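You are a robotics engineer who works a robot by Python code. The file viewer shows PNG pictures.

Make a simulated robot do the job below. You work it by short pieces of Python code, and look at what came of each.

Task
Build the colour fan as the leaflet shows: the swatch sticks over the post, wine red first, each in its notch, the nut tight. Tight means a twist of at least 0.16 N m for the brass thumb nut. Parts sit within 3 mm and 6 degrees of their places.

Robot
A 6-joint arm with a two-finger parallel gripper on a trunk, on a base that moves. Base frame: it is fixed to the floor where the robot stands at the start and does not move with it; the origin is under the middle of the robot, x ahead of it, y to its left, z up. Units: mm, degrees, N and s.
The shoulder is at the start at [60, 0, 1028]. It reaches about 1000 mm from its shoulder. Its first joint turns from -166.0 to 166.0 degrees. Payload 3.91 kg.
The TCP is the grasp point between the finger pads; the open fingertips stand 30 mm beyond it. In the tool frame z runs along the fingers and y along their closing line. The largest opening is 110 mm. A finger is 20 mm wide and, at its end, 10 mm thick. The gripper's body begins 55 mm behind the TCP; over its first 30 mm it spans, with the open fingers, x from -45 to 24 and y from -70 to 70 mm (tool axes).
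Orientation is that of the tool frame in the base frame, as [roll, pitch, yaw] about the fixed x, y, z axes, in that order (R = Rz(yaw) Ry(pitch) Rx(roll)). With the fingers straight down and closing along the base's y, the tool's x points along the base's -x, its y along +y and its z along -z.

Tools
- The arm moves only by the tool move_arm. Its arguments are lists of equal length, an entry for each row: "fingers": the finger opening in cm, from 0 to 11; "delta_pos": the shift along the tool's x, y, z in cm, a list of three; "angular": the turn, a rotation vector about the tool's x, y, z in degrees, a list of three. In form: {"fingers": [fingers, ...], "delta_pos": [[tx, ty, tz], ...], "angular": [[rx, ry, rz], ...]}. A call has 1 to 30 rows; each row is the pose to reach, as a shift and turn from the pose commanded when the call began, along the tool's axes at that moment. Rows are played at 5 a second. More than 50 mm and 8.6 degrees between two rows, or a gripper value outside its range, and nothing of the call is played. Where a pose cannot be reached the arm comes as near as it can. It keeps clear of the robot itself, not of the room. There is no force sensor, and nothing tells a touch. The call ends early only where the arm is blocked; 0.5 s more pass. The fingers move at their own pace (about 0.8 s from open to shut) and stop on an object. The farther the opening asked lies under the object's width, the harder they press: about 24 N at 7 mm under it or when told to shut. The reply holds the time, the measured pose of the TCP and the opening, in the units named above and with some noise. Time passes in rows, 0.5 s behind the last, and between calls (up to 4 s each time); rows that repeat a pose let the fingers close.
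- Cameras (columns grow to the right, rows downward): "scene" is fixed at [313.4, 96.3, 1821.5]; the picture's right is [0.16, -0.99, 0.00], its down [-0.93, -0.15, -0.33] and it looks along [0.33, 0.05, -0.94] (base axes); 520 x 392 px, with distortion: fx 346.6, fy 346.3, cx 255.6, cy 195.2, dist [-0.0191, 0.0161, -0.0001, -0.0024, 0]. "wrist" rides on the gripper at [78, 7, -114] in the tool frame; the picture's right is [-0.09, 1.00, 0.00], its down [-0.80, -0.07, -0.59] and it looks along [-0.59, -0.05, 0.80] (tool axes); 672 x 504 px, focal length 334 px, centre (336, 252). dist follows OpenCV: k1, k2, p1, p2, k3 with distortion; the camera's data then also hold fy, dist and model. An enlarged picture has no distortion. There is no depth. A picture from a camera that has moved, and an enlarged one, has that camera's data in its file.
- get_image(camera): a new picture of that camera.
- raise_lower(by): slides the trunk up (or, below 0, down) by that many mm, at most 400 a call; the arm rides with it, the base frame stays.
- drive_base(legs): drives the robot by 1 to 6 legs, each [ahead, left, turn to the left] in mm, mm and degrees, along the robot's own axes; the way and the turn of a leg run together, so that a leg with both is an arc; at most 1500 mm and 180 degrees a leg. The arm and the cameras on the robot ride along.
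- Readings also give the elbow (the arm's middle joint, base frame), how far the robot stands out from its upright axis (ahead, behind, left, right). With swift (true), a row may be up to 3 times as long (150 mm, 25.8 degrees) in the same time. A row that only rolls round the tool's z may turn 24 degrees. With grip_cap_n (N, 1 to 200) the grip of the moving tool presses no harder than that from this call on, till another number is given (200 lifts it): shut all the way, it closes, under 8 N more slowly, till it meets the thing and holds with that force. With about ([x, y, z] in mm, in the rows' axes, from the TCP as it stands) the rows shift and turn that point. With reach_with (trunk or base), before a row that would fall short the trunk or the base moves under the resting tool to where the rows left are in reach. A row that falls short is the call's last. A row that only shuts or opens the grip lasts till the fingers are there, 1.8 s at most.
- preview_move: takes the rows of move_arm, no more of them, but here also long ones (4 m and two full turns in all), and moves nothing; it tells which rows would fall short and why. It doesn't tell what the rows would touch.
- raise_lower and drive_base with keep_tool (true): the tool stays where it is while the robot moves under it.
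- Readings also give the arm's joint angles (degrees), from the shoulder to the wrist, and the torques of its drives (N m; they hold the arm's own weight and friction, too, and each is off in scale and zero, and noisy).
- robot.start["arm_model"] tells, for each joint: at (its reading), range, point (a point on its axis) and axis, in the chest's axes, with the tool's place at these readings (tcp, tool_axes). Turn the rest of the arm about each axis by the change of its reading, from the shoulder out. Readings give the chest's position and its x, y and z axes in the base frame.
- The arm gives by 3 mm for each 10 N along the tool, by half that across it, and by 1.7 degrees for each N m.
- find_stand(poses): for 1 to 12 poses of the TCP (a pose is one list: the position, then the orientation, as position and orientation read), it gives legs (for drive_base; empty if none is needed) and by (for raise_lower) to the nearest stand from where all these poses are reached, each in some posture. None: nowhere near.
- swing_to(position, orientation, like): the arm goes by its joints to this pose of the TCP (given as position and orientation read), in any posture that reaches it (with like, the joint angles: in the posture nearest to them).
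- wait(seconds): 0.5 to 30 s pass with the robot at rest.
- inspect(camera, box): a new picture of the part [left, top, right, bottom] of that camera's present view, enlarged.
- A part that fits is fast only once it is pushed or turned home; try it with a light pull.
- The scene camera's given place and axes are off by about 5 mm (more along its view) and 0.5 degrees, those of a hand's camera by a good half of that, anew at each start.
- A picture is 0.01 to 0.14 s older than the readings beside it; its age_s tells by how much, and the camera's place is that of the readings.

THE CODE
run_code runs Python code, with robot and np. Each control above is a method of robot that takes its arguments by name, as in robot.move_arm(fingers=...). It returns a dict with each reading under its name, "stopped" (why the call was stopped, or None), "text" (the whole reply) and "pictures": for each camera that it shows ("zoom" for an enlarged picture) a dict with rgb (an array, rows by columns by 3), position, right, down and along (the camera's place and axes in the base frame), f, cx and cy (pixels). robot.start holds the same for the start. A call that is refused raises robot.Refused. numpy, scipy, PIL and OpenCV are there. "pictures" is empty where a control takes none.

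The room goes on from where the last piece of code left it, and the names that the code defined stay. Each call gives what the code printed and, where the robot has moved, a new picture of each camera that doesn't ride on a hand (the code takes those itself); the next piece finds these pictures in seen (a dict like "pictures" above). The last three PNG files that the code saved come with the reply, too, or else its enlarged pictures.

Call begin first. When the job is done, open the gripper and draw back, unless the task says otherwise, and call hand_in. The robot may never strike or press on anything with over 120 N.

Request:
begin()

```text
The code runs in /workdir/runs/start0.
clock: 0.0
position: [487.1, -139.3, 1121.1]
orientation: [180.0, 0.0, 179.9]
gripper_width: 110.1
joint angles: [9.6, 20.1, 0.0, 81.7, 0.0, 78.2, -9.6]
joint torques: [0.09, -18.64, -0.39, -11.15, -0.63, -0.13, 0.1]
elbow: [158.3, -16.4, 1448.8]
trunk travel left (down, up): [-443.0, 97.0]
robot x, y, heading: [-0.4, -0.9, -0.2]
stands out: [539.0, 280.0, 280.0, 280.0]
chest position: [1.5, 0.1, 1028.3]
chest axes: [[1.0, 0.0, -0.0008], [0.0, 1.0, 0.0003], [0.0008, -0.0003, 1.0]]
at 0 s; pictures: scene
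```

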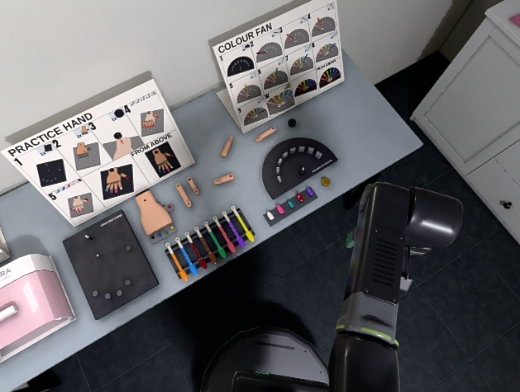

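```python
import json
from PIL import Image
print({k:v for k,v in robot.start.items() if k not in('pictures',)})
p=robot.start['pictures']['scene']
print({k:v for k,v in p.items() if k!='rgb'})
r=robot.inspect(camera='scene',box=[205,0,355,140]); Image.fromarray(r['pictures']['zoom']['rgb']).save('a.png')
print({k:v for k,v in r['pictures']['zoom'].items() if k!='rgb'}, r['pictures']['zoom']['rgb'].shape)
r=robot.inspect(camera='scene',box=[245,110,355,230]); Image.fromarray(r['pictures']['zoom']['rgb']).save('b.png')
r=robot.inspect(camera='scene',box=[155,190,265,290]); Image.fromarray(r['pictures']['zoom']['rgb']).save('c.png')
```

```text
{'stopped': None, 'text': 'clock: 0.0\nposition: [487.1, -139.3, 1121.1]\norientation: [180.0, 0.0, 179.9]\ngripper_width: 110.1\njoint angles: [9.6, 20.1, 0.0, 81.7, 0.0, 78.2, -9.6]\njoint torques: [0.09, -18.64, -0.39, -11.15, -0.63, -0.13, 0.1]\nelbow: [158.3, -16.4, 1448.8]\ntrunk travel left (down, up): [-443.0, 97.0]\nrobot x, y, heading: [-0.4, -0.9, -0.2]\nstands out: [539.0, 280.0, 280.0, 280.0]\nchest position: [1.5, 0.1, 1028.3]\nchest axes: [[1.0, 0.0, -0.0008], [0.0, 1.0, 0.0003], [0.0008, -0.0003, 1.0]]', 'clock': 0.0, 'position': [487.1, -139.3, 1121.1], 'orientation': [180.0, 0.0, 179.9], 'gripper_width': 110.1, 'joint angles': [9.6, 20.1, 0.0, 81.7, 0.0, 78.2, -9.6], 'joint torques': [0.09, -18.64, -0.39, -11.15, -0.63, -0.13, 0.1], 'elbow': [158.3, -16.4, 1448.8], 'trunk travel left (down, up)': [-443.0, 97.0], 'robot x, y, heading': [-0.4, -0.9, -0.2], 'stands out': [539.0, 280.0, 280.0, 280.0], 'chest position': [1.5, 0.1, 1028.3], 'chest axes': [[1.0, 0.0, -0.0008], [0.0, 1.0, 0.0003], [0.0008, -0.0003, 1.0]], 'arm_model': {'at': [9.62, 20.12, 0.0, 81.7, 0.0, 78.19, -9.62], 'range': [[-164.0, 164.0], [-84.0, 118.0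], [0.0, 0.0], [2.0, 152.0], [-164.0, 164.0], [-115.0, 115.0], [-172.0, 172.0]], 'point': [[59.4, 0.2, -179.8], [59.2, 0.3, 0.2], [102.9, -7.1, 121.3], [158.5, -16.5, 421.2], [259.6, -33.6, 348.7], [485.0, -137.9, 298.8], [485.0, -137.9, 228.8]], 'axis': [[0.0008, -0.0003, -1.0], [0.1672, 0.9859, -0.0002], [0.0, 0.0, 0.0], [0.1672, 0.9859, -0.0002], [0.9652, -0.1637, -0.204], [0.1672, 0.9859, -0.0002], [0.0007, -0.0004, -1.0]], 'slides': [False, False, False, False, False, False, False], 'tcp': [485.1, -137.9, 93.8], 'tool_axes': [[-1.0, 0.0, -0.0007], [0.0, 1.0, -0.0004], [0.0007, -0.0004, -1.0]]}}
{'position': array([ 313.4,   96.3, 1821.5]), 'right': array([ 0.1575, -0.9875,  0.    ]), 'down': array([-0.9317, -0.1486, -0.3313]), 'along': array([ 0.3272,  0.0522, -0.9435]), 'f': 346.6, 'cx': 255.6, 'cy': 195.2, 'fy': 346.3, 'dist': array([-0.0191,  0.0161, -0.0001, -0.0024,  0.    ]), 'model': 'radial', 'age_s': 0.063}
{'position': array([ 313.4,   96.3, 1821.5]), 'right': array([ 0.1575, -0.9875,  0.    ]), 'down': array([-0.9317, -0.1486, -0.3313]), 'along': array([ 0.3272,  0.0522, -0.9435]), 'f': 959.8, 'cx': 191.0, 'cy': 544.5, 'age_s': 0.063} (392, 520, 3)
at 0 s; pictures: a.png, b.png, c.png
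```

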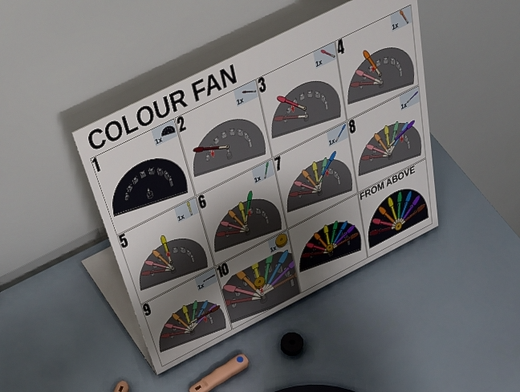

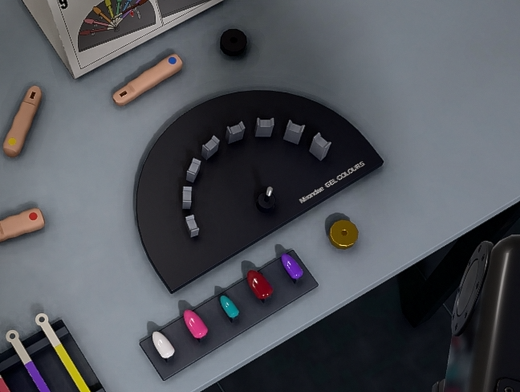

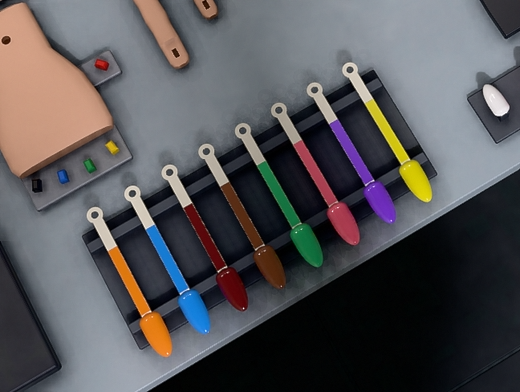

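```python
from scipy.spatial.transform import Rotation as Rot
import cv2
def save(p,name): Image.fromarray(p['rgb']).save(name)
def cam(p): return {k:v for k,v in p.items() if k!='rgb'}
r=robot.get_image(camera='wrist'); w0=r['pictures']['wrist']; save(w0,'a.png'); print(cam(w0)); print(r['text'])
r=robot.inspect(camera='scene',box=[215,40,285,135]); save(r['pictures']['zoom'],'b.png')
r=robot.inspect(camera='scene',box=[275,5,350,110]); save(r['pictures']['zoom'],'c.png')
```

```text
{'position': array([ 408.5, -131.4, 1232.4]), 'right': array([8.760e-02, 9.961e-01, 3.000e-04]), 'down': array([ 0.8017, -0.0706,  0.5935]), 'along': array([ 0.5913, -0.0517, -0.8048]), 'f': 333.5, 'cx': 336.0, 'cy': 252.0, 'age_s': 0.028}
taken
at 0 s; pictures: a.png, b.png, c.png
```

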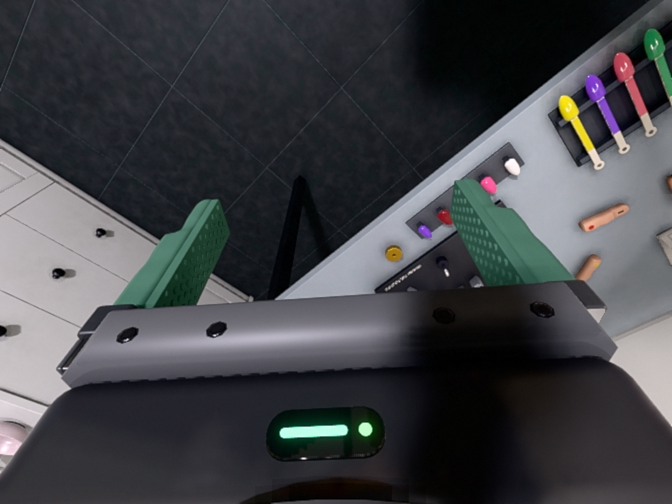

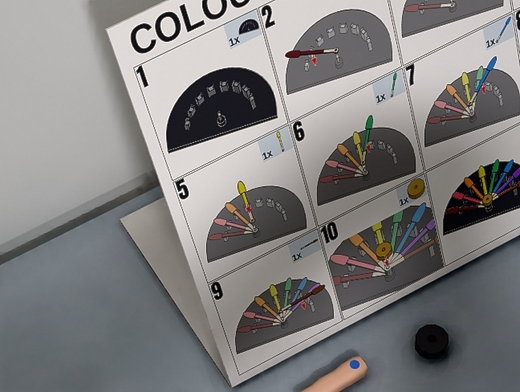

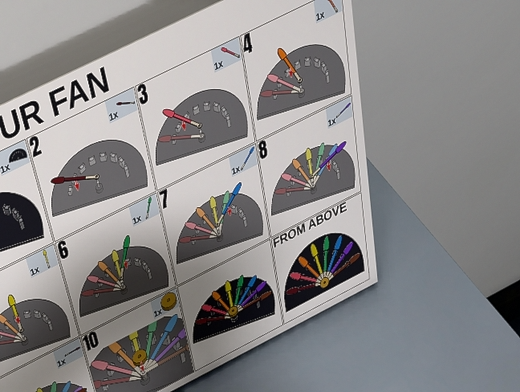

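```python
def ray(p,u,v):
    x=(u-p['cx'])/p['f']; y=(v-p['cy'])/p.get('fy',p['f'])
    if 'dist' in p:
        K=np.array([[p['f'],0,p['cx']],[0,p['fy'],p['cy']],[0,0,1.]])
        x,y=cv2.undistortPoints(np.array([[[u,v]]],float),K,np.array(p['dist'])).ravel()
    d=p['along']+x*p['right']+y*p['down']
    return np.array(p['position'],float),d/np.linalg.norm(d)
def tri(obs):
    A=np.zeros((3,3));b=np.zeros(3);rs=[]
    for p,u,v in obs:
        o,d=ray(p,u,v);M=np.eye(3)-np.outer(d,d);A+=M;b+=M@o;rs.append((o,M))
    X=np.linalg.solve(A,b)
    return X,[round(float(np.linalg.norm(M@(X-o))),2) for o,M in rs]
def onz(p,u,v,z):
    o,d=ray(p,u,v);return o+d*(z-o[2])/d[2]
def proj(p,X):
    d=np.array(X,float)-p['position'];z=d@p['along']
    return np.array([p['cx']+p['f']*(d@p['right'])/z,p['cy']+p.get('fy',p['f'])*(d@p['down'])/z])
np.set_printoptions(precision=2,suppress=True)
s0=robot.start['pictures']['scene']
print('nut',tri([(s0,326,181.5),(w0,394,253)]))
print('yellow hole',tri([(s0,233.5,208),(w0,599,166)]))
print('white nail',tri([(s0,270,216),(w0,513,166)]))
X=tri([(s0,326,181.5),(w0,394,253)])[0]
for n,uv in dict(post=(302,171),orange_hole=(168,245),orange_tip=(186,281),yt=(253,241),leafL=(238,133),leafR=(346,82),edge1=(425,143),edge2=(20,380)).items(): print(n,onz(s0,*uv,X[2]))
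```

```text
nut (array([758.11, -63.28, 773.67]), [1.9, 1.9])
yellow hole (array([617.58, 214.51, 791.91]), [0.39, 0.39])
white nail (array([610.6 ,  99.05, 786.32]), [1.27, 1.27])
post [784.18  16.83 773.67]
orange_hole [475.55 392.61 773.67]
orange_tip [379.33 314.49 773.67]
yt [528.59 138.65 773.67]
leafL [890.22 249.19 773.67]
leafR [1159.8  -102.1   773.67]
edge1 [ 953.96 -386.5   773.67]
edge2 [ 53.36 698.08 773.67]
at 0 s; pictures: none, as the robot has not moved
```

```python
r=robot.drive_base(legs=[[256,-308,0]]); print(r['text'])
r=robot.drive_base(legs=[[0,0,40]]); print(r['text'])
r=robot.get_image(camera='wrist'); w=r['pictures']['wrist']; save(w,'a.png'); print(cam(w))
```

```text
clock: 2.8
position: [745.4, -453.8, 1120.6]
orientation: [180.0, -0.1, -180.0]
gripper_width: 110.1
joint angles: [9.6, 20.1, 0.0, 81.6, 0.0, 78.3, -9.6]
joint torques: [0.21, -18.43, -0.24, -11.19, -0.64, -0.11, 0.07]
elbow: [414.4, -330.0, 1448.0]
trunk travel left (down, up): [-443.0, 97.0]
robot x, y, heading: [256.7, -313.1, -0.1]
stands out: [539.0, 280.0, 280.0, 280.0]
chest position: [259.0, -315.2, 1027.9]
chest axes: [[1.0, 0.0015, -0.0008], [-0.0015, 1.0, 0.0004], [0.0008, -0.0004, 1.0]]
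clock: 5.0
position: [718.8, -106.5, 1121.1]
orientation: [179.9, -0.1, -139.8]
gripper_width: 110.1
joint angles: [9.6, 20.1, 0.0, 81.6, -0.1, 78.3, -9.6]
joint torques: [0.63, -18.8, -0.27, -11.16, -0.58, -0.11, 0.05]
elbow: [389.6, -226.5, 1450.4]
trunk travel left (down, up): [-443.0, 97.0]
robot x, y, heading: [257.2, -311.8, 40.5]
stands out: [539.0, 280.0, 280.0, 280.0]
chest position: [257.4, -315.6, 1028.5]
chest axes: [[0.7642, 0.645, -0.0008], [-0.645, 0.7642, 0.0002], [0.0007, 0.0003, 1.0]]
{'position': array([ 654.7, -150.8, 1233.6]), 'right': array([-0.57,  0.82, -0.  ]), 'down': array([0.66, 0.46, 0.59]), 'along': array([ 0.49,  0.34, -0.8 ]), 'f': 333.5, 'cx': 336.0, 'cy': 252.0, 'age_s': 0.026}
at 5 s; pictures: scene, a.png
```

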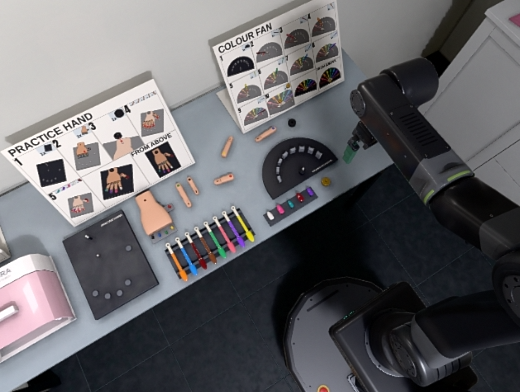

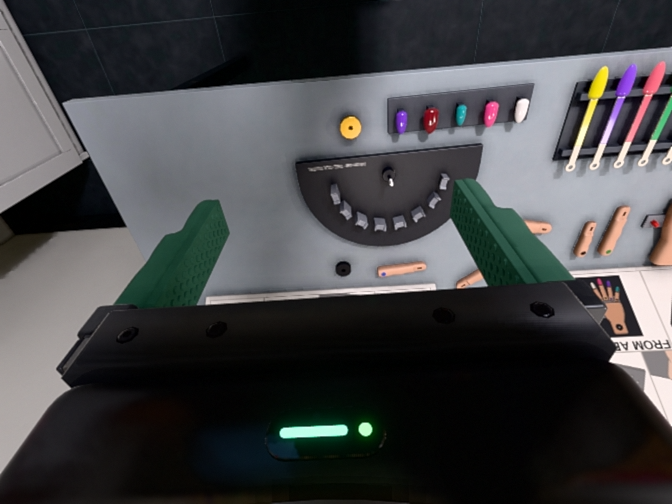

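```python
def Rd(yaw,tilt=0):
    # fingers down, tool x at azimuth yaw; tilt about tool y
    return Rot.from_euler('xyz',[180,0,yaw],degrees=True)*Rot.from_rotvec([0,tilt,0],degrees=True)
def meas(n=4):
    P=[];Q=[]
    for i in range(n):
        r=robot.wait(seconds=0.5);P.append(r['position']);Q.append(Rot.from_euler('xyz',r['orientation'],degrees=True))
    return np.array(P),Rot.concatenate(Q),r
P,Q,r=meas(8); print(P,P.std(0)); print(Q.as_euler('xyz',degrees=True))
S=dict(P=P.mean(0),R=Q.mean(),g=11.0)
def play(poses,gs=None,verbose=True,**kw):
    # poses: list of (P,R)
    out=None
    if gs is None: gs=[S['g']]*len(poses)
    for i in range(0,len(poses),30):
        ch=poses[i:i+30];g=gs[i:i+30]
        Ri=S['R'].inv()
        dp=[[float(x) for x in Ri.apply(p-S['P'])/10] for p,_ in ch]
        an=[[float(x) for x in (Ri*R).as_rotvec(degrees=True)] for _,R in ch]
        out=robot.move_arm(fingers=[float(x) for x in g],delta_pos=dp,angular=an,**kw)
        S['P'],S['R']=np.array(ch[-1][0],float),ch[-1][1];S['g']=g[-1];S['last']=out
        if out['stopped']:
            print('STOPPED',out['text']);raise RuntimeError('stopped')
    if verbose: rep(out)
    return out
def rep(out):
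    Rm=Rot.from_euler('xyz',out['orientation'],degrees=True)
    print('t',out['clock'],'pos',out['position'],'err',np.array(out['position'])-S['P'],'rerr',(Rm*S['R'].inv()).as_rotvec(degrees=True),'w',out['gripper_width'],'j',out['joint angles'])
def seg(P0,R0,P1,R1,step=40,astep=8,rv=None):
    if rv is None: rv=(R0.inv()*R1).as_rotvec(degrees=True)
    rv=np.array(rv,float)
    n=int(max(1,np.ceil(np.linalg.norm(P1-P0)/step),np.ceil(np.linalg.norm(rv)/astep)))
    return [(P0+(P1-P0)*k/n,R0*Rot.from_rotvec(rv*k/n,degrees=True)) for k in range(1,n+1)]
def go(P=None,R=None,g=None,step=40,astep=8,rv=None,hold=0,**kw):
    P=S['P'] if P is None else np.array(P,float);R=S['R'] if R is None else R
    ps=seg(S['P'],S['R'],P,R,step,astep,rv);ps+= [ps[-1]]*hold
    return play(ps,[S['g'] if g is None else g]*len(ps),**kw)
def wr(name=None):
    p=robot.get_image(camera='wrist')['pictures']['wrist']
    if name: save(p,name)
    return p
def zoom(box,name=None,camera='wrist'):
    p=robot.inspect(camera=camera,box=[int(b) for b in box])['pictures']['zoom']
    if name: save(p,name)
    return p
go([880,-20,1080],Rd(220,-35))
w1=wr('a.png');print(cam(w1))
```

```text
[[ 719.6 -107.3 1120.8]
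 [ 719.6 -107.4 1120.8]
 [ 719.6 -107.4 1120.8]
 [ 719.6 -107.3 1120.8]
 [ 719.6 -107.3 1120.8]
 [ 719.6 -107.3 1120.8]
 [ 719.6 -107.3 1120.8]
 [ 719.6 -107.3 1120.8]] [0.   0.04 0.  ]
[[-180.     0.  -139.9]
 [-180.     0.  -139.9]
 [-180.     0.  -139.9]
 [-180.     0.  -139.9]
 [-180.     0.  -139.9]
 [-180.     0.  -139.9]
 [-180.     0.  -139.9]
 [-180.     0.  -139.9]]
t 11.2 pos [879.2, -18.6, 1080.9] err [-0.8  1.4  0.9] rerr [0.06 0.18 0.11] w 110.1 j [12.5, 32.6, 0.0, 74.6, 11.5, 39.1, -19.2]
{'position': array([ 776.9,  -96. , 1128. ]), 'right': array([-0.59,  0.81,  0.05]), 'down': array([0.29, 0.15, 0.94]), 'along': array([ 0.76,  0.57, -0.32]), 'f': 333.5, 'cx': 336.0, 'cy': 252.0, 'age_s': 0.049}
at 11 s; pictures: scene, a.png
```

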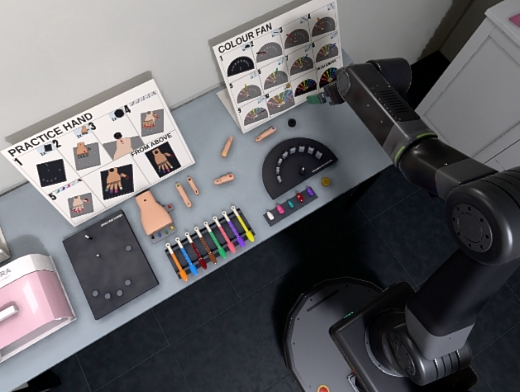

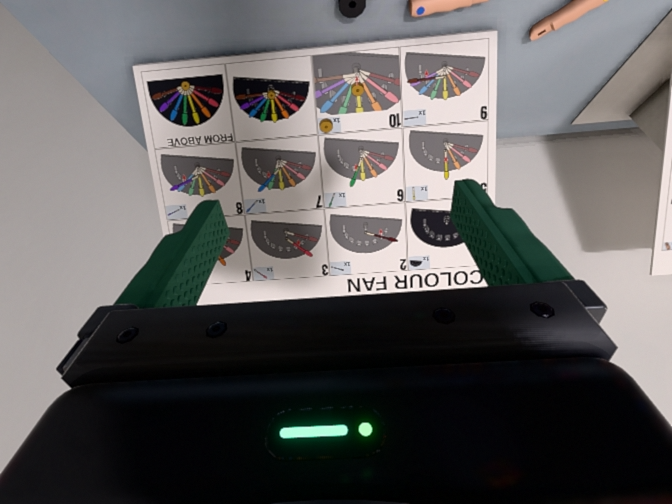

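```python
def zr(box,name):
    p=zoom(box); Image.fromarray(p['rgb'][::-1,::-1]).save(name); return p
zr([140,60,240,135],'a.png');zr([300,45,420,135],'b.png');zr([225,130,465,290],'c.png')
```

```text
at 11 s; pictures: a.png, b.png, c.png
```

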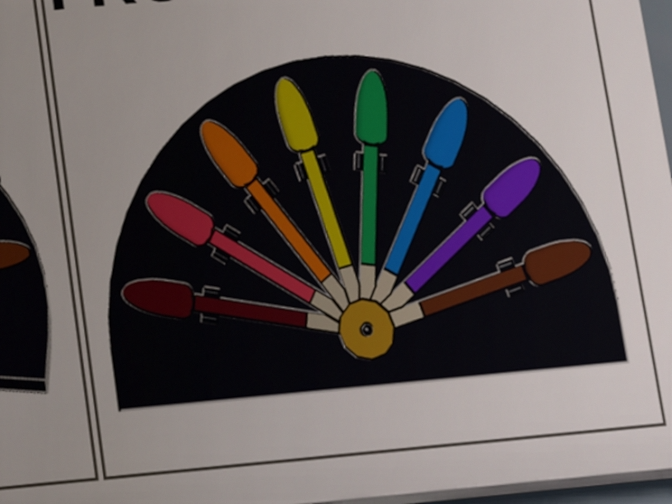

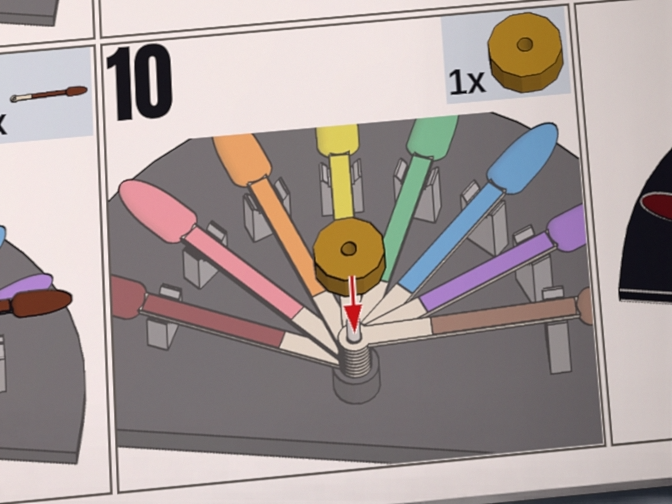

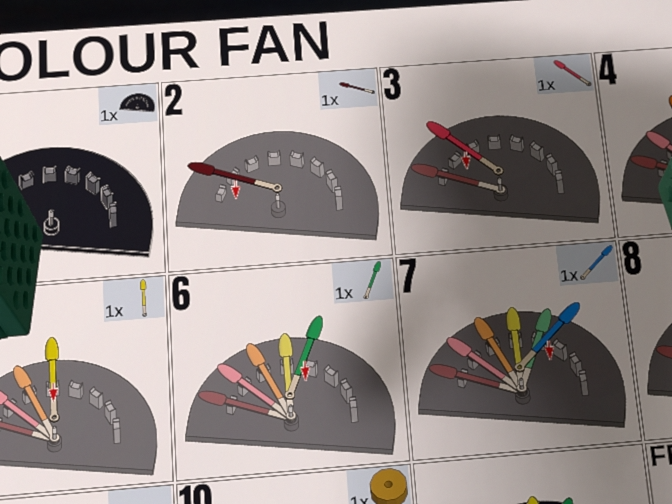

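```python
go([810,40,930],Rd(220,0))
go([830,55,880],Rd(220,0))
w2=wr('a.png');print(cam(w2))
```

```text
t 12.8 pos [807.1, 42.8, 930.2] err [-2.9  2.8  0.2] rerr [-0.15 -0.13  0.  ] w 110.1 j [1.5, 49.3, 0.0, 68.0, -0.1, 62.6, -1.4]
t 14.4 pos [829.8, 55.5, 881.4] err [-0.2  0.5  1.4] rerr [-0.08 -0.06  0.  ] w 110.1 j [1.8, 56.0, 0.0, 63.7, 0.0, 60.2, -1.7]
{'position': array([764.2,   9.7, 993.3]), 'right': array([-0.57,  0.82, -0.  ]), 'down': array([0.66, 0.46, 0.59]), 'along': array([ 0.49,  0.34, -0.8 ]), 'f': 333.5, 'cx': 336.0, 'cy': 252.0, 'age_s': 0.033}
at 14 s; pictures: scene, a.png
```

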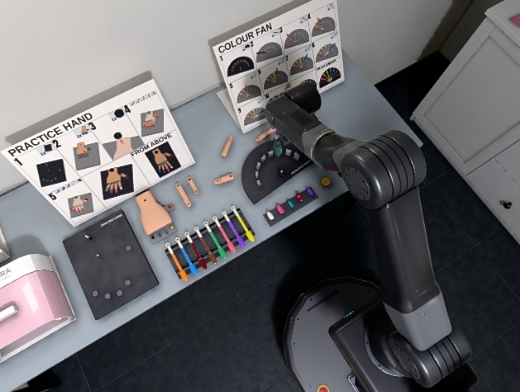

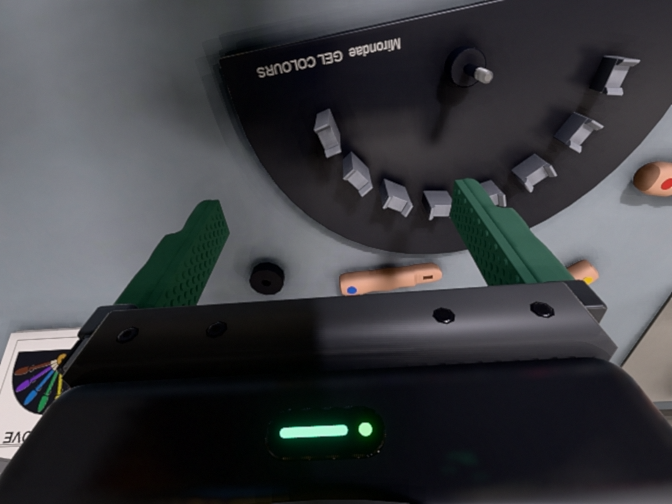

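```python
zoom([225,110,355,230],'a.png','scene')
go([830,55,960],Rd(220,0))
w3=wr('b.png');print(cam(w3))
go([740,-90,1000],Rd(220,0))
w4=wr();
zoom([225,110,355,230],'c.png','scene')
```

```text
t 15.9 pos [830.2, 58.3, 961.0] err [0.2 3.3 1. ] rerr [-0.08 -0.06  0.  ] w 110.1 j [1.7, 50.3, 0.0, 60.2, 0.0, 69.5, -1.7]
{'position': array([ 765.6,   13.4, 1073.7]), 'right': array([-0.57,  0.82, -0.  ]), 'down': array([0.66, 0.46, 0.59]), 'along': array([ 0.49,  0.34, -0.81]), 'f': 333.5, 'cx': 336.0, 'cy': 252.0, 'age_s': 0.025}
t 17.8 pos [739.2, -90.5, 1002.3] err [-0.8 -0.5  2.3] rerr [-0.08 -0.06  0.  ] w 110.1 j [9.0, 30.5, 0.0, 88.0, 0.0, 61.4, -8.9]
at 18 s; pictures: scene, a.png, b.png, c.png
```

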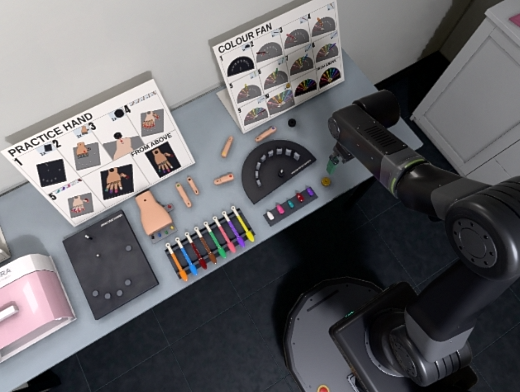

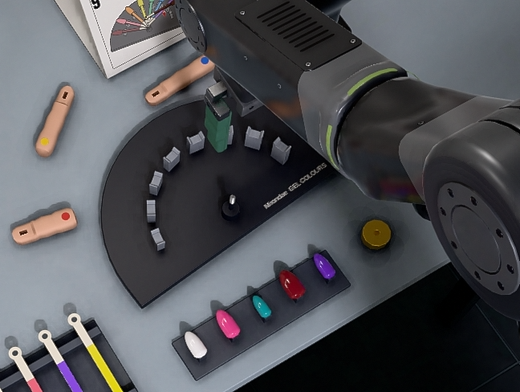

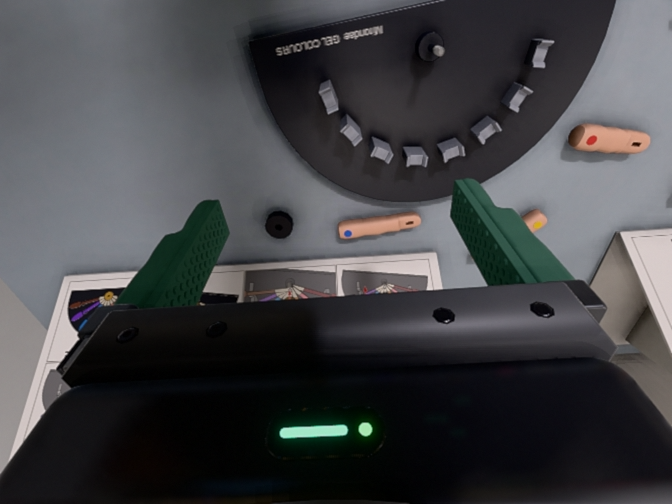

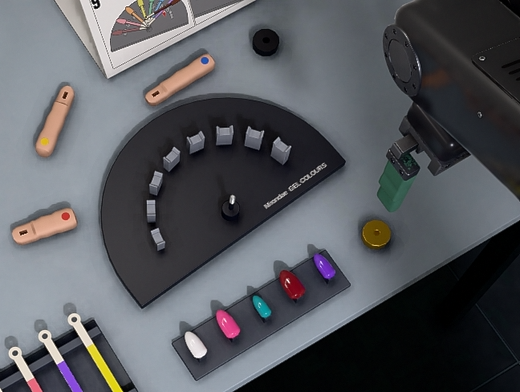

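```python
print('post top',tri([(w2,485,75),(w3,439,50)]))
print('black nut',tri([(w2,266,281),(w3,279,226)]))
print('blue dot',tri([(w2,352,290),(w3,348,234)]))
print('base corner',tri([(w2,222,57),(w3,252,40)]))
save(w4,'a.png')
s1=seen['scene']
Image.fromarray(np.hstack([cv2.resize(s['rgb'][110:230,225:355],None,fx=4,fy=4,interpolation=cv2.INTER_CUBIC) for s in (s0,s1)])).save('b.png')
print(robot.wait(seconds=2)['text'])
```

```text
post top (array([745.71,  82.14, 817.51]), [0.04, 0.04])
black nut (array([942.58,  66.8 , 791.42]), [1.08, 1.08])
blue dot (array([911.51, 129.57, 790.2 ]), [0.67, 0.67])
base corner (array([812.96, -23.44, 807.23]), [0.78, 0.78])
clock: 19.8
position: [739.3, -90.4, 1002.3]
orientation: [-179.9, 0.0, -140.0]
gripper_width: 110.1
joint angles: [9.0, 30.5, 0.0, 88.0, 0.0, 61.4, -8.9]
joint torques: [-0.08, -22.46, -0.42, -9.41, -0.53, -0.09, 0.12]
elbow: [452.1, -184.9, 1422.5]
trunk travel left (down, up): [-443.0, 97.0]
robot x, y, heading: [257.3, -311.9, 40.4]
stands out: [571.0, 280.0, 280.0, 280.0]
chest position: [258.8, -313.5, 1026.9]
chest axes: [[0.765, 0.644, -0.001], [-0.644, 0.7651, 0.0003], [0.001, 0.0004, 1.0]]
at 20 s; pictures: scene, a.png, b.png
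```

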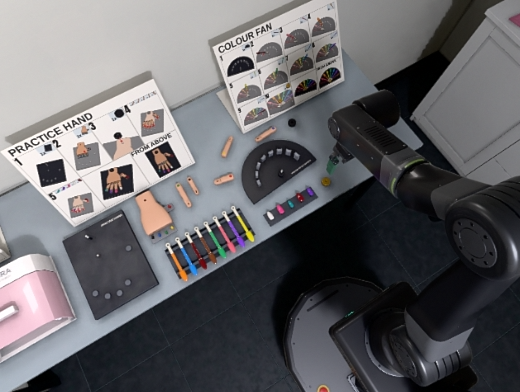

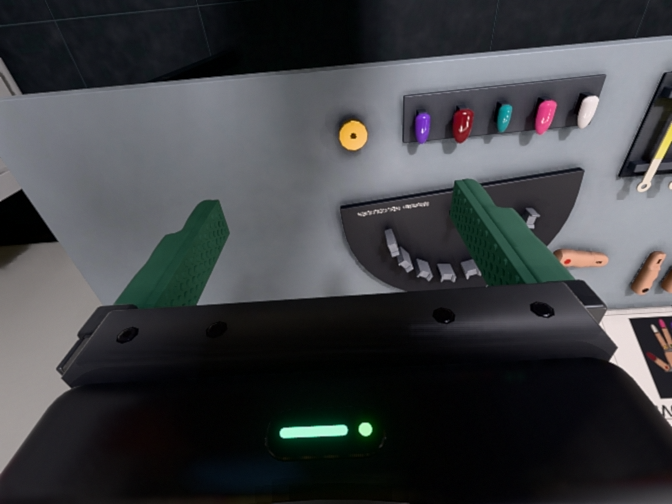

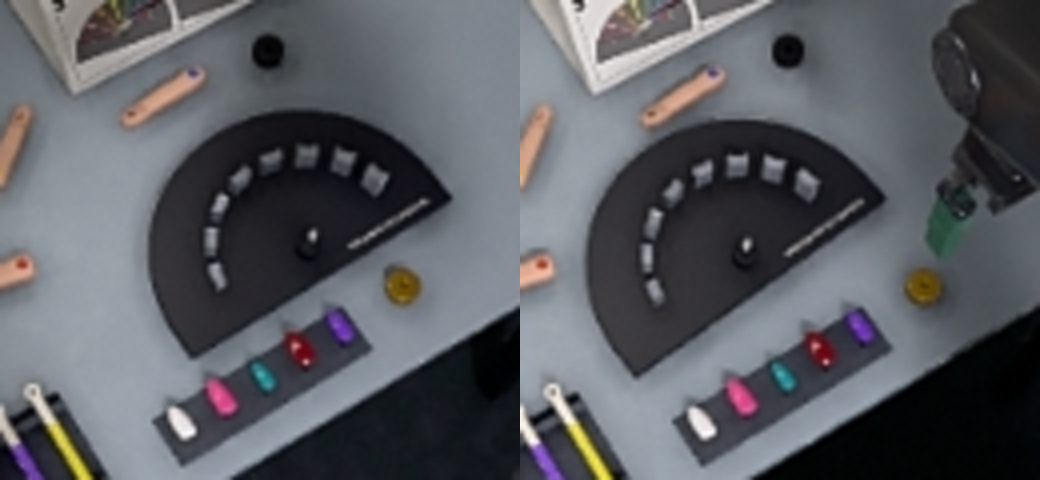

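```python
V={}
def snap(key,name=None):
    r=robot.wait(seconds=0.5)
    p=wr(name); p['tP']=np.array(r['position']);p['tR']=Rot.from_euler('xyz',r['orientation'],degrees=True);p['cP']=S['P'].copy();p['cR']=S['R']
    V[key]=p; return p
def zs(p,X,half,name=None):
    u,v=proj(p,X); 
    u=min(max(u,half),672-half); v=min(max(v,half*.75),504-half*.75)
    z=zoom([round(u-half),round(v-half*.75),round(u+half),round(v+half*.75)],name)
    for k in('tP','tR','cP','cR'): z[k]=p[k]
    return z
def dirv(a): return np.array([np.cos(np.radians(a)),np.sin(np.radians(a)),0])
post=np.array([746,82,820.])
go(post+[0,0,80]-dirv(220)*25,Rd(220))
p=snap('A','a.png'); V['Az']=zs(p,post,56,'b.png')
```

```text
t 21.5 pos [763.5, 99.8, 899.3] err [-1.65  1.73 -0.7 ] rerr [-0.22 -0.05  0.  ] w 110.1 j [-5.5, 51.5, 0.0, 69.5, -0.1, 59.0, 5.6]
at 22 s; pictures: scene, a.png, b.png
```

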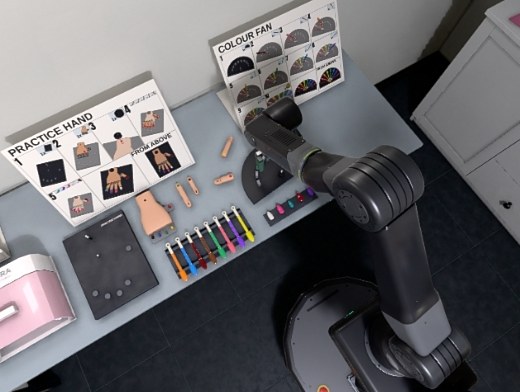

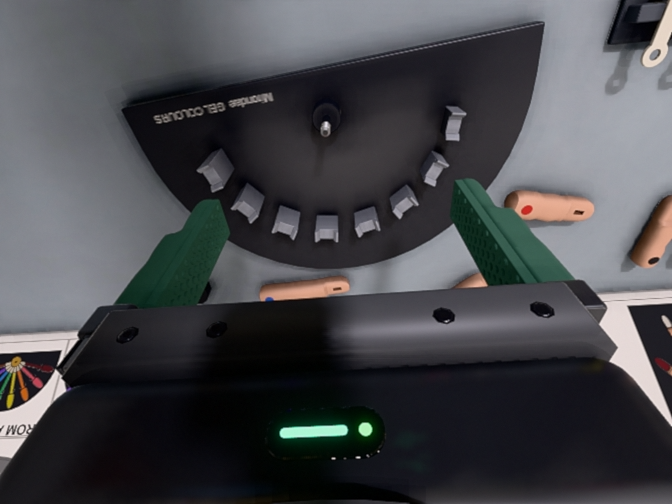

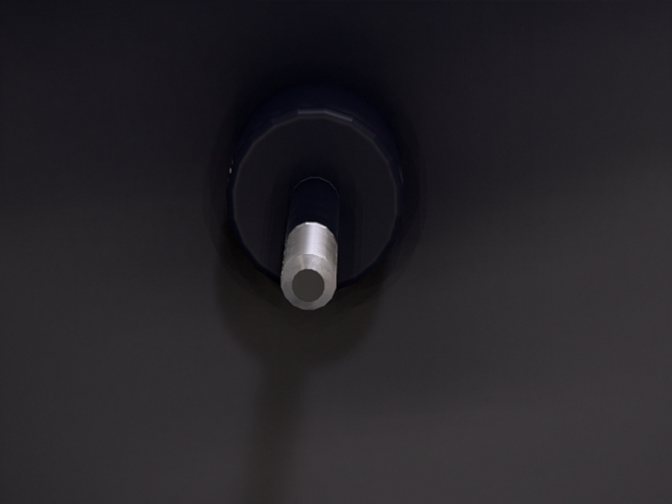

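```python
p=V['A']
def zb(p,box,name=None):
    z=zoom(box,name)
    for k in('tP','tR','cP','cR'): z[k]=p[k]
    return z
V['An1']=zb(p,[185,135,345,255],'a.png')
V['An2']=zb(p,[310,95,510,245],'b.png')
go(post+[0,0,80]+dirv(300)*10,Rd(300))
p=snap('B','c.png'); V['Bz']=zs(p,post,56)
```

```text
t 24.6 pos [749.0, 74.9, 900.1] err [-2.    1.56  0.1 ] rerr [0.07 0.27 0.2 ] w 110.1 j [-4.6, 48.9, 0.0, 75.0, 0.3, 56.3, -75.7]
at 25 s; pictures: scene, a.png, b.png, c.png
```

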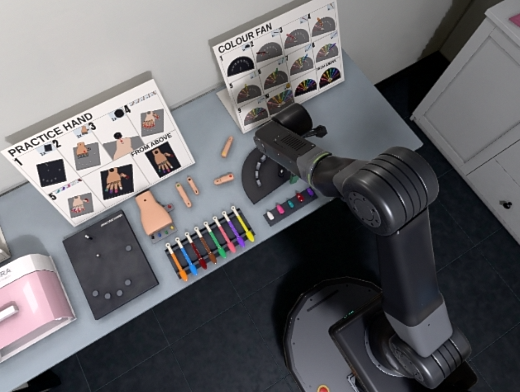

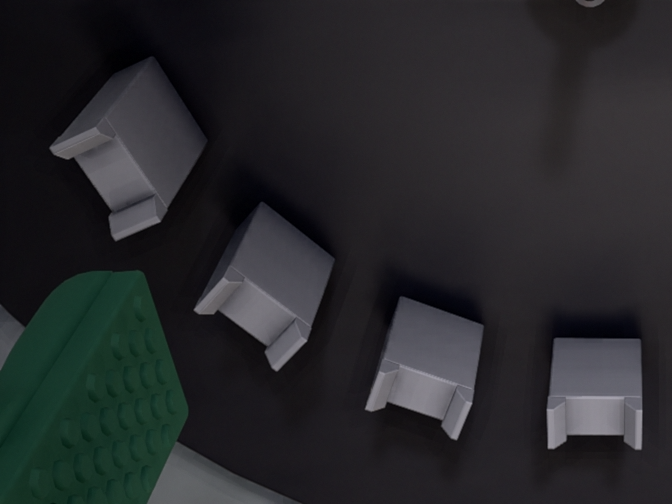

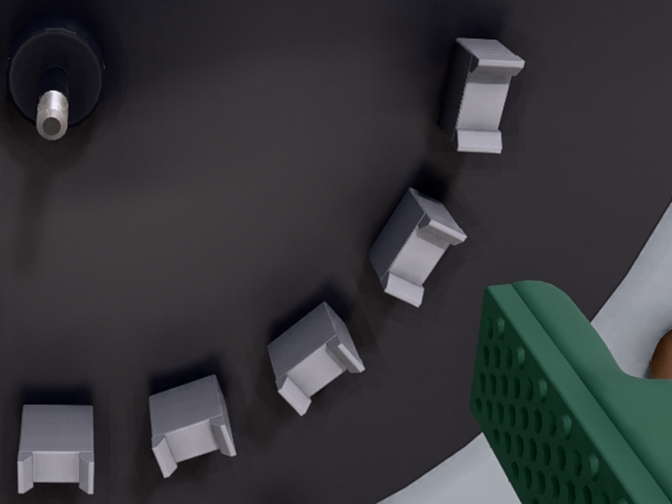

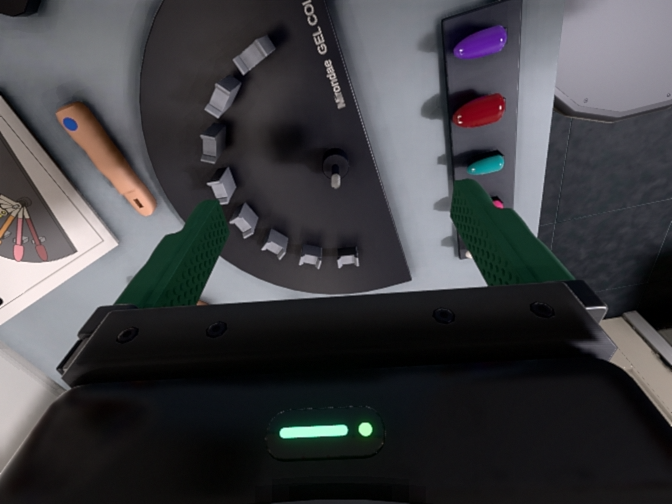

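```python
p=V['B']; V['Bn1']=zb(p,[220,200,380,320]); V['Bn2']=zb(p,[150,25,350,175]); 
go(post+[0,0,80]+dirv(140)*10,Rd(140),rv=[0,0,160])
p=snap('C','a.png'); V['Cz']=zs(p,post,56)
go(post+[0,0,70]+dirv(220)*60,Rd(220))
p=snap('D','b.png'); V['Dz']=zs(p,post,56)
go(post+[0,0,80]-dirv(220)*70,Rd(220))
p=snap('E'); V['Ez']=zs(p,post,56)
def mont(ims,name,cols=2,sc=1.0):
    ims=[im['rgb'] if isinstance(im,dict) else im for im in ims]
    while len(ims)%cols: ims.append(np.zeros_like(ims[0]))
    M=np.vstack([np.hstack(ims[i:i+cols]) for i in range(0,len(ims),cols)])
    if sc!=1: M=cv2.resize(M,None,fx=sc,fy=sc,interpolation=cv2.INTER_AREA)
    Image.fromarray(M).save(name)
mont([V[k] for k in('Bz','Cz','Dz','Ez')],'c.png')
```

```text
t 29.7 pos [736.3, 90.3, 900.3] err [-2.04  1.87  0.3 ] rerr [-0.22  0.05 -0.  ] w 110.1 j [-6.7, 48.8, 0.0, 75.0, -0.1, 56.3, 86.8]
t 32.5 pos [698.5, 43.4, 891.4] err [-1.54 -0.03  1.4 ] rerr [-0.15 -0.13 -0.1 ] w 110.1 j [-6.4, 44.2, 0.0, 86.9, -0.3, 48.8, 6.8]
t 34.3 pos [796.6, 126.5, 899.0] err [-3.02 -0.5  -1.  ] rerr [-0.28  0.03 -0.2 ] w 110.1 j [-5.0, 56.3, 0.0, 59.5, -0.2, 64.3, 5.2]
at 35 s; pictures: scene, a.png, b.png, c.png
```

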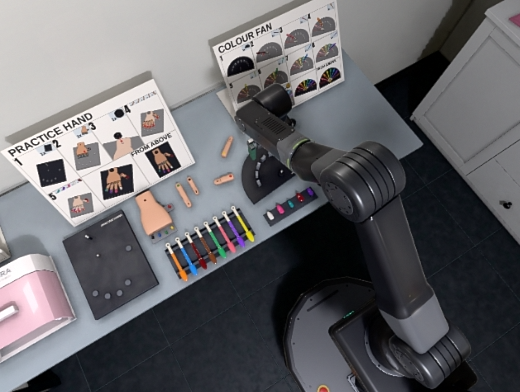

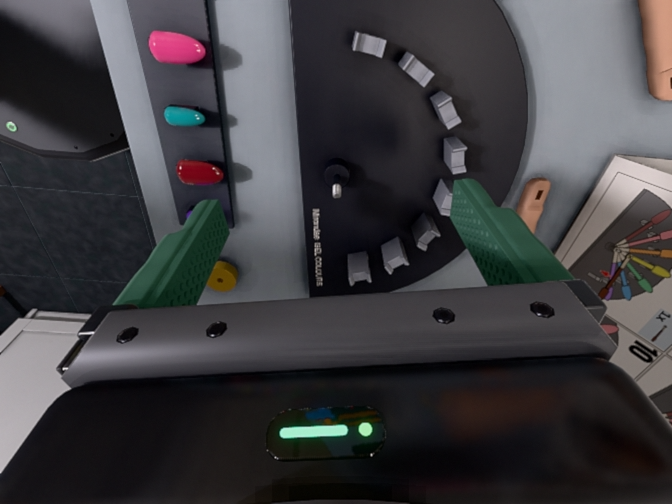

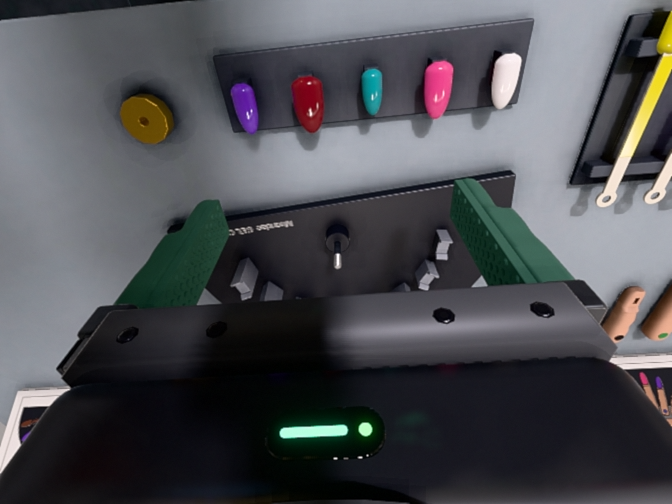

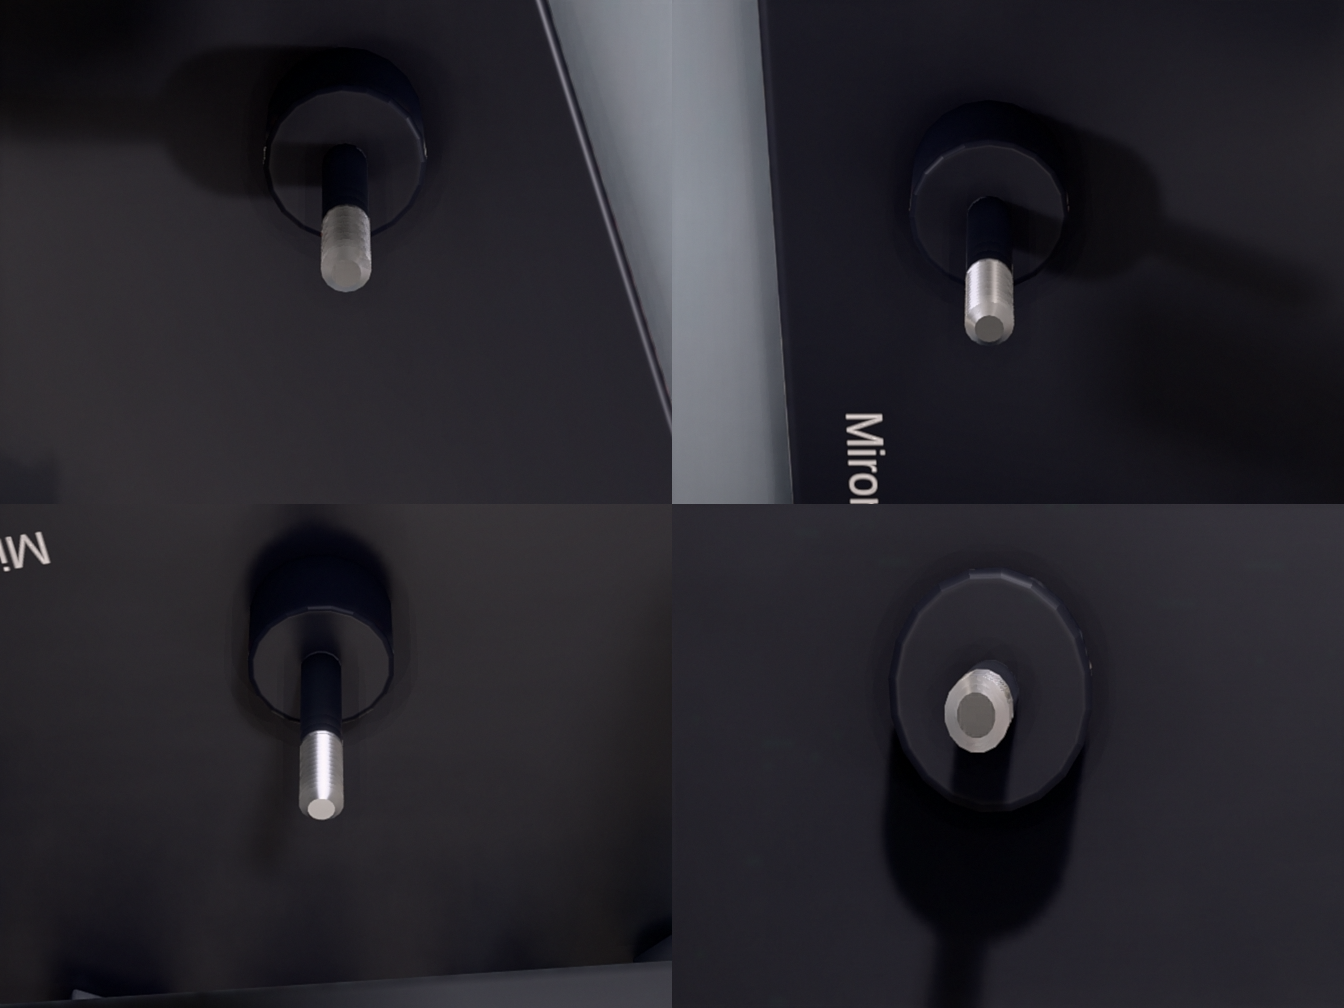

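```python
from scipy.optimize import least_squares
ptop={'Az':(308,285),'Bz':(346,272),'Cz':(316,328),'Dz':(321,305),'Ez':(304.5,210.5)}
pcol={'Az':(315,196),'Bz':(345.5,163),'Cz':(317,213),'Dz':(321,160),'Ez':(319,186)}
print(tri([(V[k],*uv) for k,uv in ptop.items()]))
print(tri([(V[k],*uv) for k,uv in pcol.items()]))
for k in 'ABCDE':
    p=V[k]; Ri=p['tR'].inv()
    print(k,Ri.apply(p['position']-p['tP']),[np.round(Ri.apply(p[a]),4).tolist() for a in('right','down','along')], p['tP']-p['cP'], V[k+'z']['position']-p['position'])
```

```text
(array([746.6 ,  79.58, 831.33]), [0.61, 0.61, 1.22, 1.0, 1.34])
(array([746.49,  79.55, 803.63]), [0.38, 0.47, 1.1, 0.97, 1.32])
A [  78.89    5.82 -112.11] [[-0.0875, 0.9963, -0.0016], [-0.8006, -0.0713, -0.5949], [-0.5928, -0.0506, 0.8038]] [-1.65  1.53 -0.6 ] [0. 0. 0.]
B [  79.73    7.54 -111.85] [[-0.0875, 0.9962, -0.0009], [-0.8016, -0.0709, -0.5937], [-0.5915, -0.0512, 0.8047]] [-1.9   1.56  0.3 ] [0. 0. 0.]
C [  75.97    5.27 -112.45] [[-0.0886, 0.9961, 0.0001], [-0.8014, -0.0713, -0.5939], [-0.5915, -0.0527, 0.8046]] [-2.04  1.97  0.2 ] [0. 0. 0.]
D [  78.05    8.38 -110.71] [[-0.0875, 0.9963, 0.002], [-0.8019, -0.0691, -0.5935], [-0.591, -0.0534, 0.8048]] [-1.94  0.57  1.  ] [0. 0. 0.]
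E [  77.2     5.4  -113.65] [[-0.0878, 0.9961, -0.0013], [-0.8021, -0.0716, -0.5929], [-0.5907, -0.051, 0.8053]] [-2.82 -0.4  -1.1 ] [0. 0. 0.]
at 35 s; pictures: none, as the robot has not moved
```

```python
C0=np.array([78,7,-114.]); 
A0=np.array([[-0.0877,0.9962,0],[-0.8017,-0.0706,-0.5935],[-0.5913,-0.0517,0.8048]]).T
U,_,Vt=np.linalg.svd(A0);A0=U@Vt
def mk(p,P,R,x):
    A=(R*Rot.from_rotvec(x[3:6],degrees=True)).as_matrix()@A0
    return dict(position=P+R.apply(C0+x[:3]),right=A[:,0],down=A[:,1],along=A[:,2],f=p['f'],cx=p['cx'],cy=p['cy'])
def pose_of(p,mode):
    if mode=='m': return p['tP'],p['tR']
    if mode=='c': return p['cP'],p['cR']
    if mode=='g':
        R=Rot.from_matrix(np.array([p['right'],p['down'],p['along']]).T@A0.T); return p['position']-R.apply(C0),R
for mode in 'mcg':
    def res(x):
        o=[]
        for X,ob in((x[6:9],ptop),(x[9:12],pcol)):
            for k,uv in ob.items():
                c=mk(V[k],*pose_of(V[k],mode),x); o+=list((proj(c,X)-uv)/10)
        return np.r_[o,x[:3]/3*.3,x[3:6]/.3*.3]
    s=least_squares(res,np.r_[np.zeros(6),746,80,831,746,80,804]);print(mode,s.x,s.fun[:10])
```

```text
m [  0.67  -0.13  -0.34   0.12  -0.17  -0.51 746.37  80.86 833.68 746.32
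  80.81 805.99] [ 0.1  -0.54 -0.54 -0.15 -0.31  0.5   0.65  0.    0.02  0.2 ]
c [  0.72  -0.86   0.     0.02   0.29  -0.68 748.47  79.52 829.22 748.3
  79.45 800.62] [ 0.45  0.21 -0.25  0.18  0.24  0.15  0.02 -0.36 -0.42 -0.33]
g [  1.59  -0.37   0.51  -0.14   0.14   0.1  746.29  79.04 827.35 746.11
  79.01 799.07] [-0.09 -0.14  0.28  0.51  0.62 -0.26 -0.55 -0.13 -0.2  -0.06]
at 35 s; pictures: none, as the robot has not moved
```

```python
go([640,150,930],Rd(310))
go([560,215,900],Rd(40))
p=snap('R1','a.png')
```

```text
t 38.2 pos [638.3, 150.8, 930.2] err [-1.7  0.8  0.2] rerr [-0.17 -0.27 -0.2 ] w 110.1 j [-18.7, 43.6, 0.0, 79.2, -0.3, 57.2, -70.8]
t 41.8 pos [558.1, 214.2, 900.2] err [-1.9 -0.8  0.2] rerr [-0.13  0.15 -0.  ] w 110.1 j [-29.2, 47.5, 0.0, 77.8, 0.0, 54.9, -150.6]
at 42 s; pictures: scene, a.png
```

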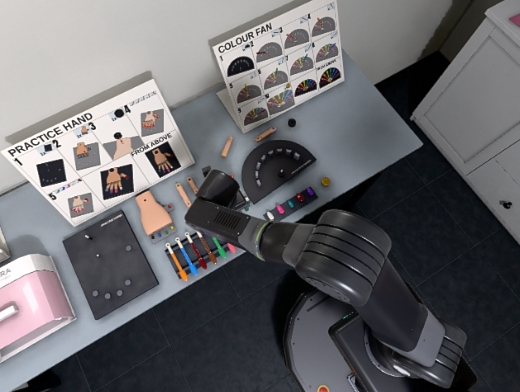

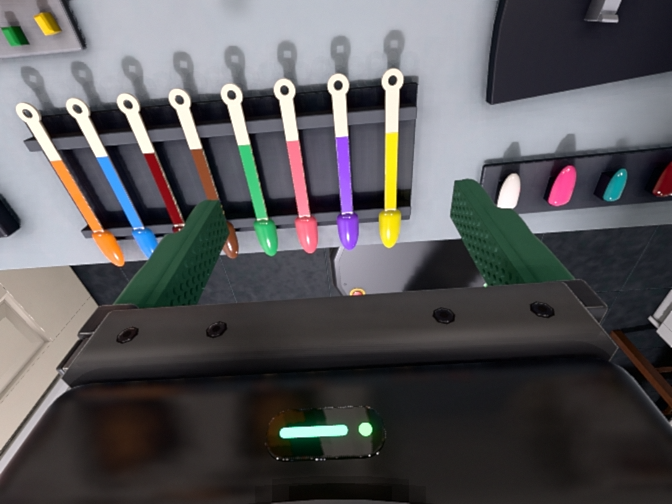

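```python
nn=dirv(40);ll=dirv(130)
V['R1a']=zb(V['R1'],[200,55,420,220])
go(np.array([560,215,870])+ll*110-nn*10,Rd(40))
p=snap('R2','a.png')
```

```text
t 43.3 pos [478.7, 292.0, 869.1] err [-2.93 -0.84 -0.9 ] rerr [-0.42  0.04 -0.1 ] w 110.1 j [-39.1, 54.4, 0.0, 69.7, 0.0, 56.2, -140.8]
at 44 s; pictures: scene, a.png
```

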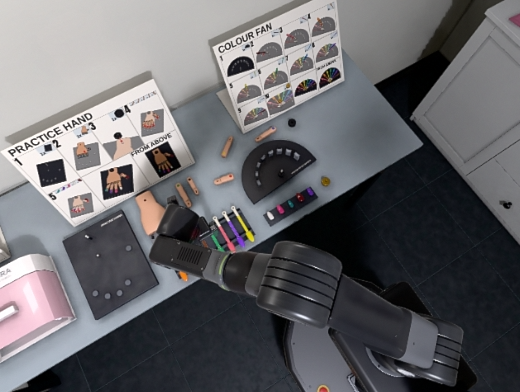

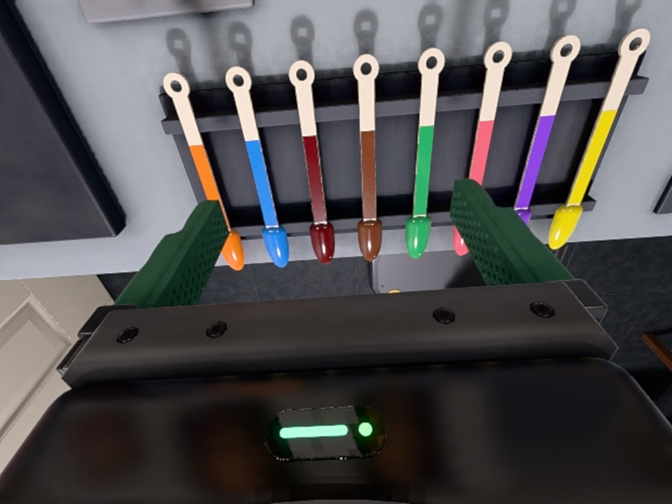

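```python
p=V['R2']
V['R2a']=zb(p,[250,45,390,150],'a.png')
V['R2b']=zb(p,[270,190,390,280],'b.png')
h1=[(28,113),(77,108),(128,103),(180,98),(231,94),(284,89),(338,85),(392,80)]
h2=[(175,85),(238,80),(302,74),(366,68),(431,62),(498,56),(566,49),(636,43)]
names=['orange','blue','wine','brown','green','pink','purple','yellow']
H={}
for n_,a,b in zip(names,h1,h2):
    X,e=tri([(V['R1'],*a),(V['R2'],*b)]);H[n_]=X;print(n_,X,e,X@nn,X@ll)
for n_,a,b in [('green col',(244,145),(427,126)),('green tip',(271,254),(415,257)),('green nailbase',(262,217),(421,216)),('yellow tip',(388,247),(554,248))]:
    X,e=tri([(V['R1'],*a),(V['R2'],*b)]);print(n_,X,e,X@nn,X@ll)
```

```text
orange [469.96 385.34 794.98] [0.66, 0.66] 607.7012893429259 -6.8965478315670765
blue [490.93 360.23 796.37] [0.29, 0.29] 607.6264704019786 -39.606020931511594
wine [511.51 335.49 796.4 ] [0.2, 0.2] 607.4897238058965 -71.79581638563329
brown [531.61 310.97 795.18] [0.16, 0.16] 607.1282350503602 -103.49243290307186
green [551.66 286.68 796.26] [0.3, 0.3] 606.8722569205075 -134.99486896021875
pink [572.01 262.07 796.37] [0.2, 0.2] 606.637694569667 -166.92138255936587
purple [592.23 237.38 796.2 ] [0.58, 0.58] 606.2635415916496 -198.83547726834186
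yellow [612.31 213.22 797.31] [0.43, 0.43] 606.1124486172018 -230.25155703899193
green col [528.48 267.04 796.82] [0.42, 0.42] 576.490359300677 -135.1386026520942
green tip [458.15 209.86 794.77] [0.19, 0.19] 485.8554442134201 -133.72754893734535
green nailbase [486.68 232.11 798.09] [0.45, 0.45] 522.0177461133808 -135.0273850456918
yellow tip [518.86 137.05 796.12] [0.49, 0.49] 485.56955559783773 -228.53121426082166
at 44 s; pictures: a.png, b.png
```

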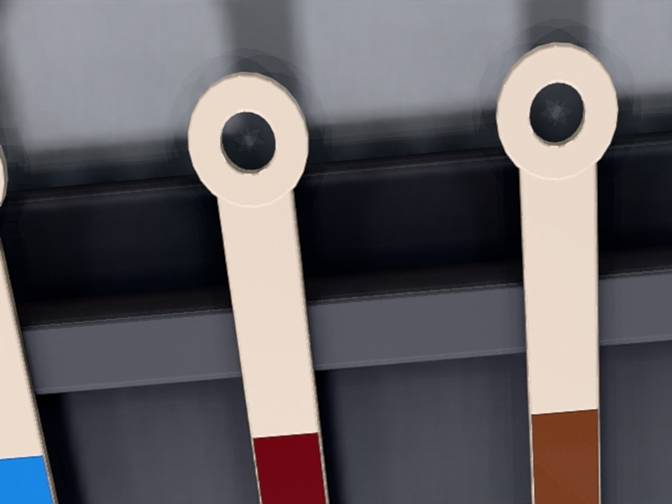

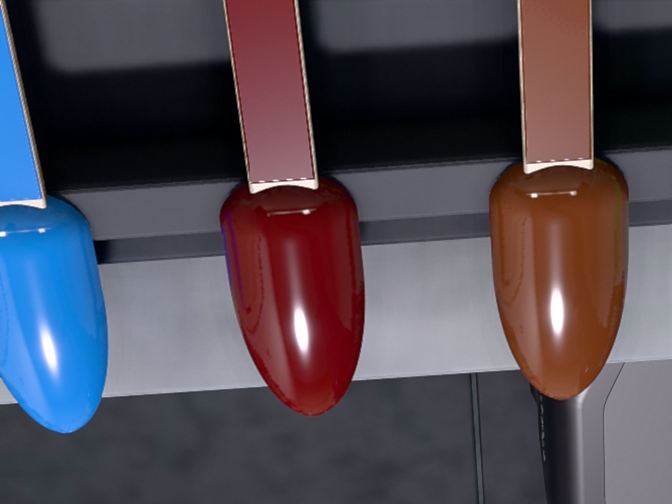

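```python
save(V['Bn1'],'a.png');save(V['Bn2'],'b.png')
```

```text
at 44 s; pictures: a.png, b.png
```

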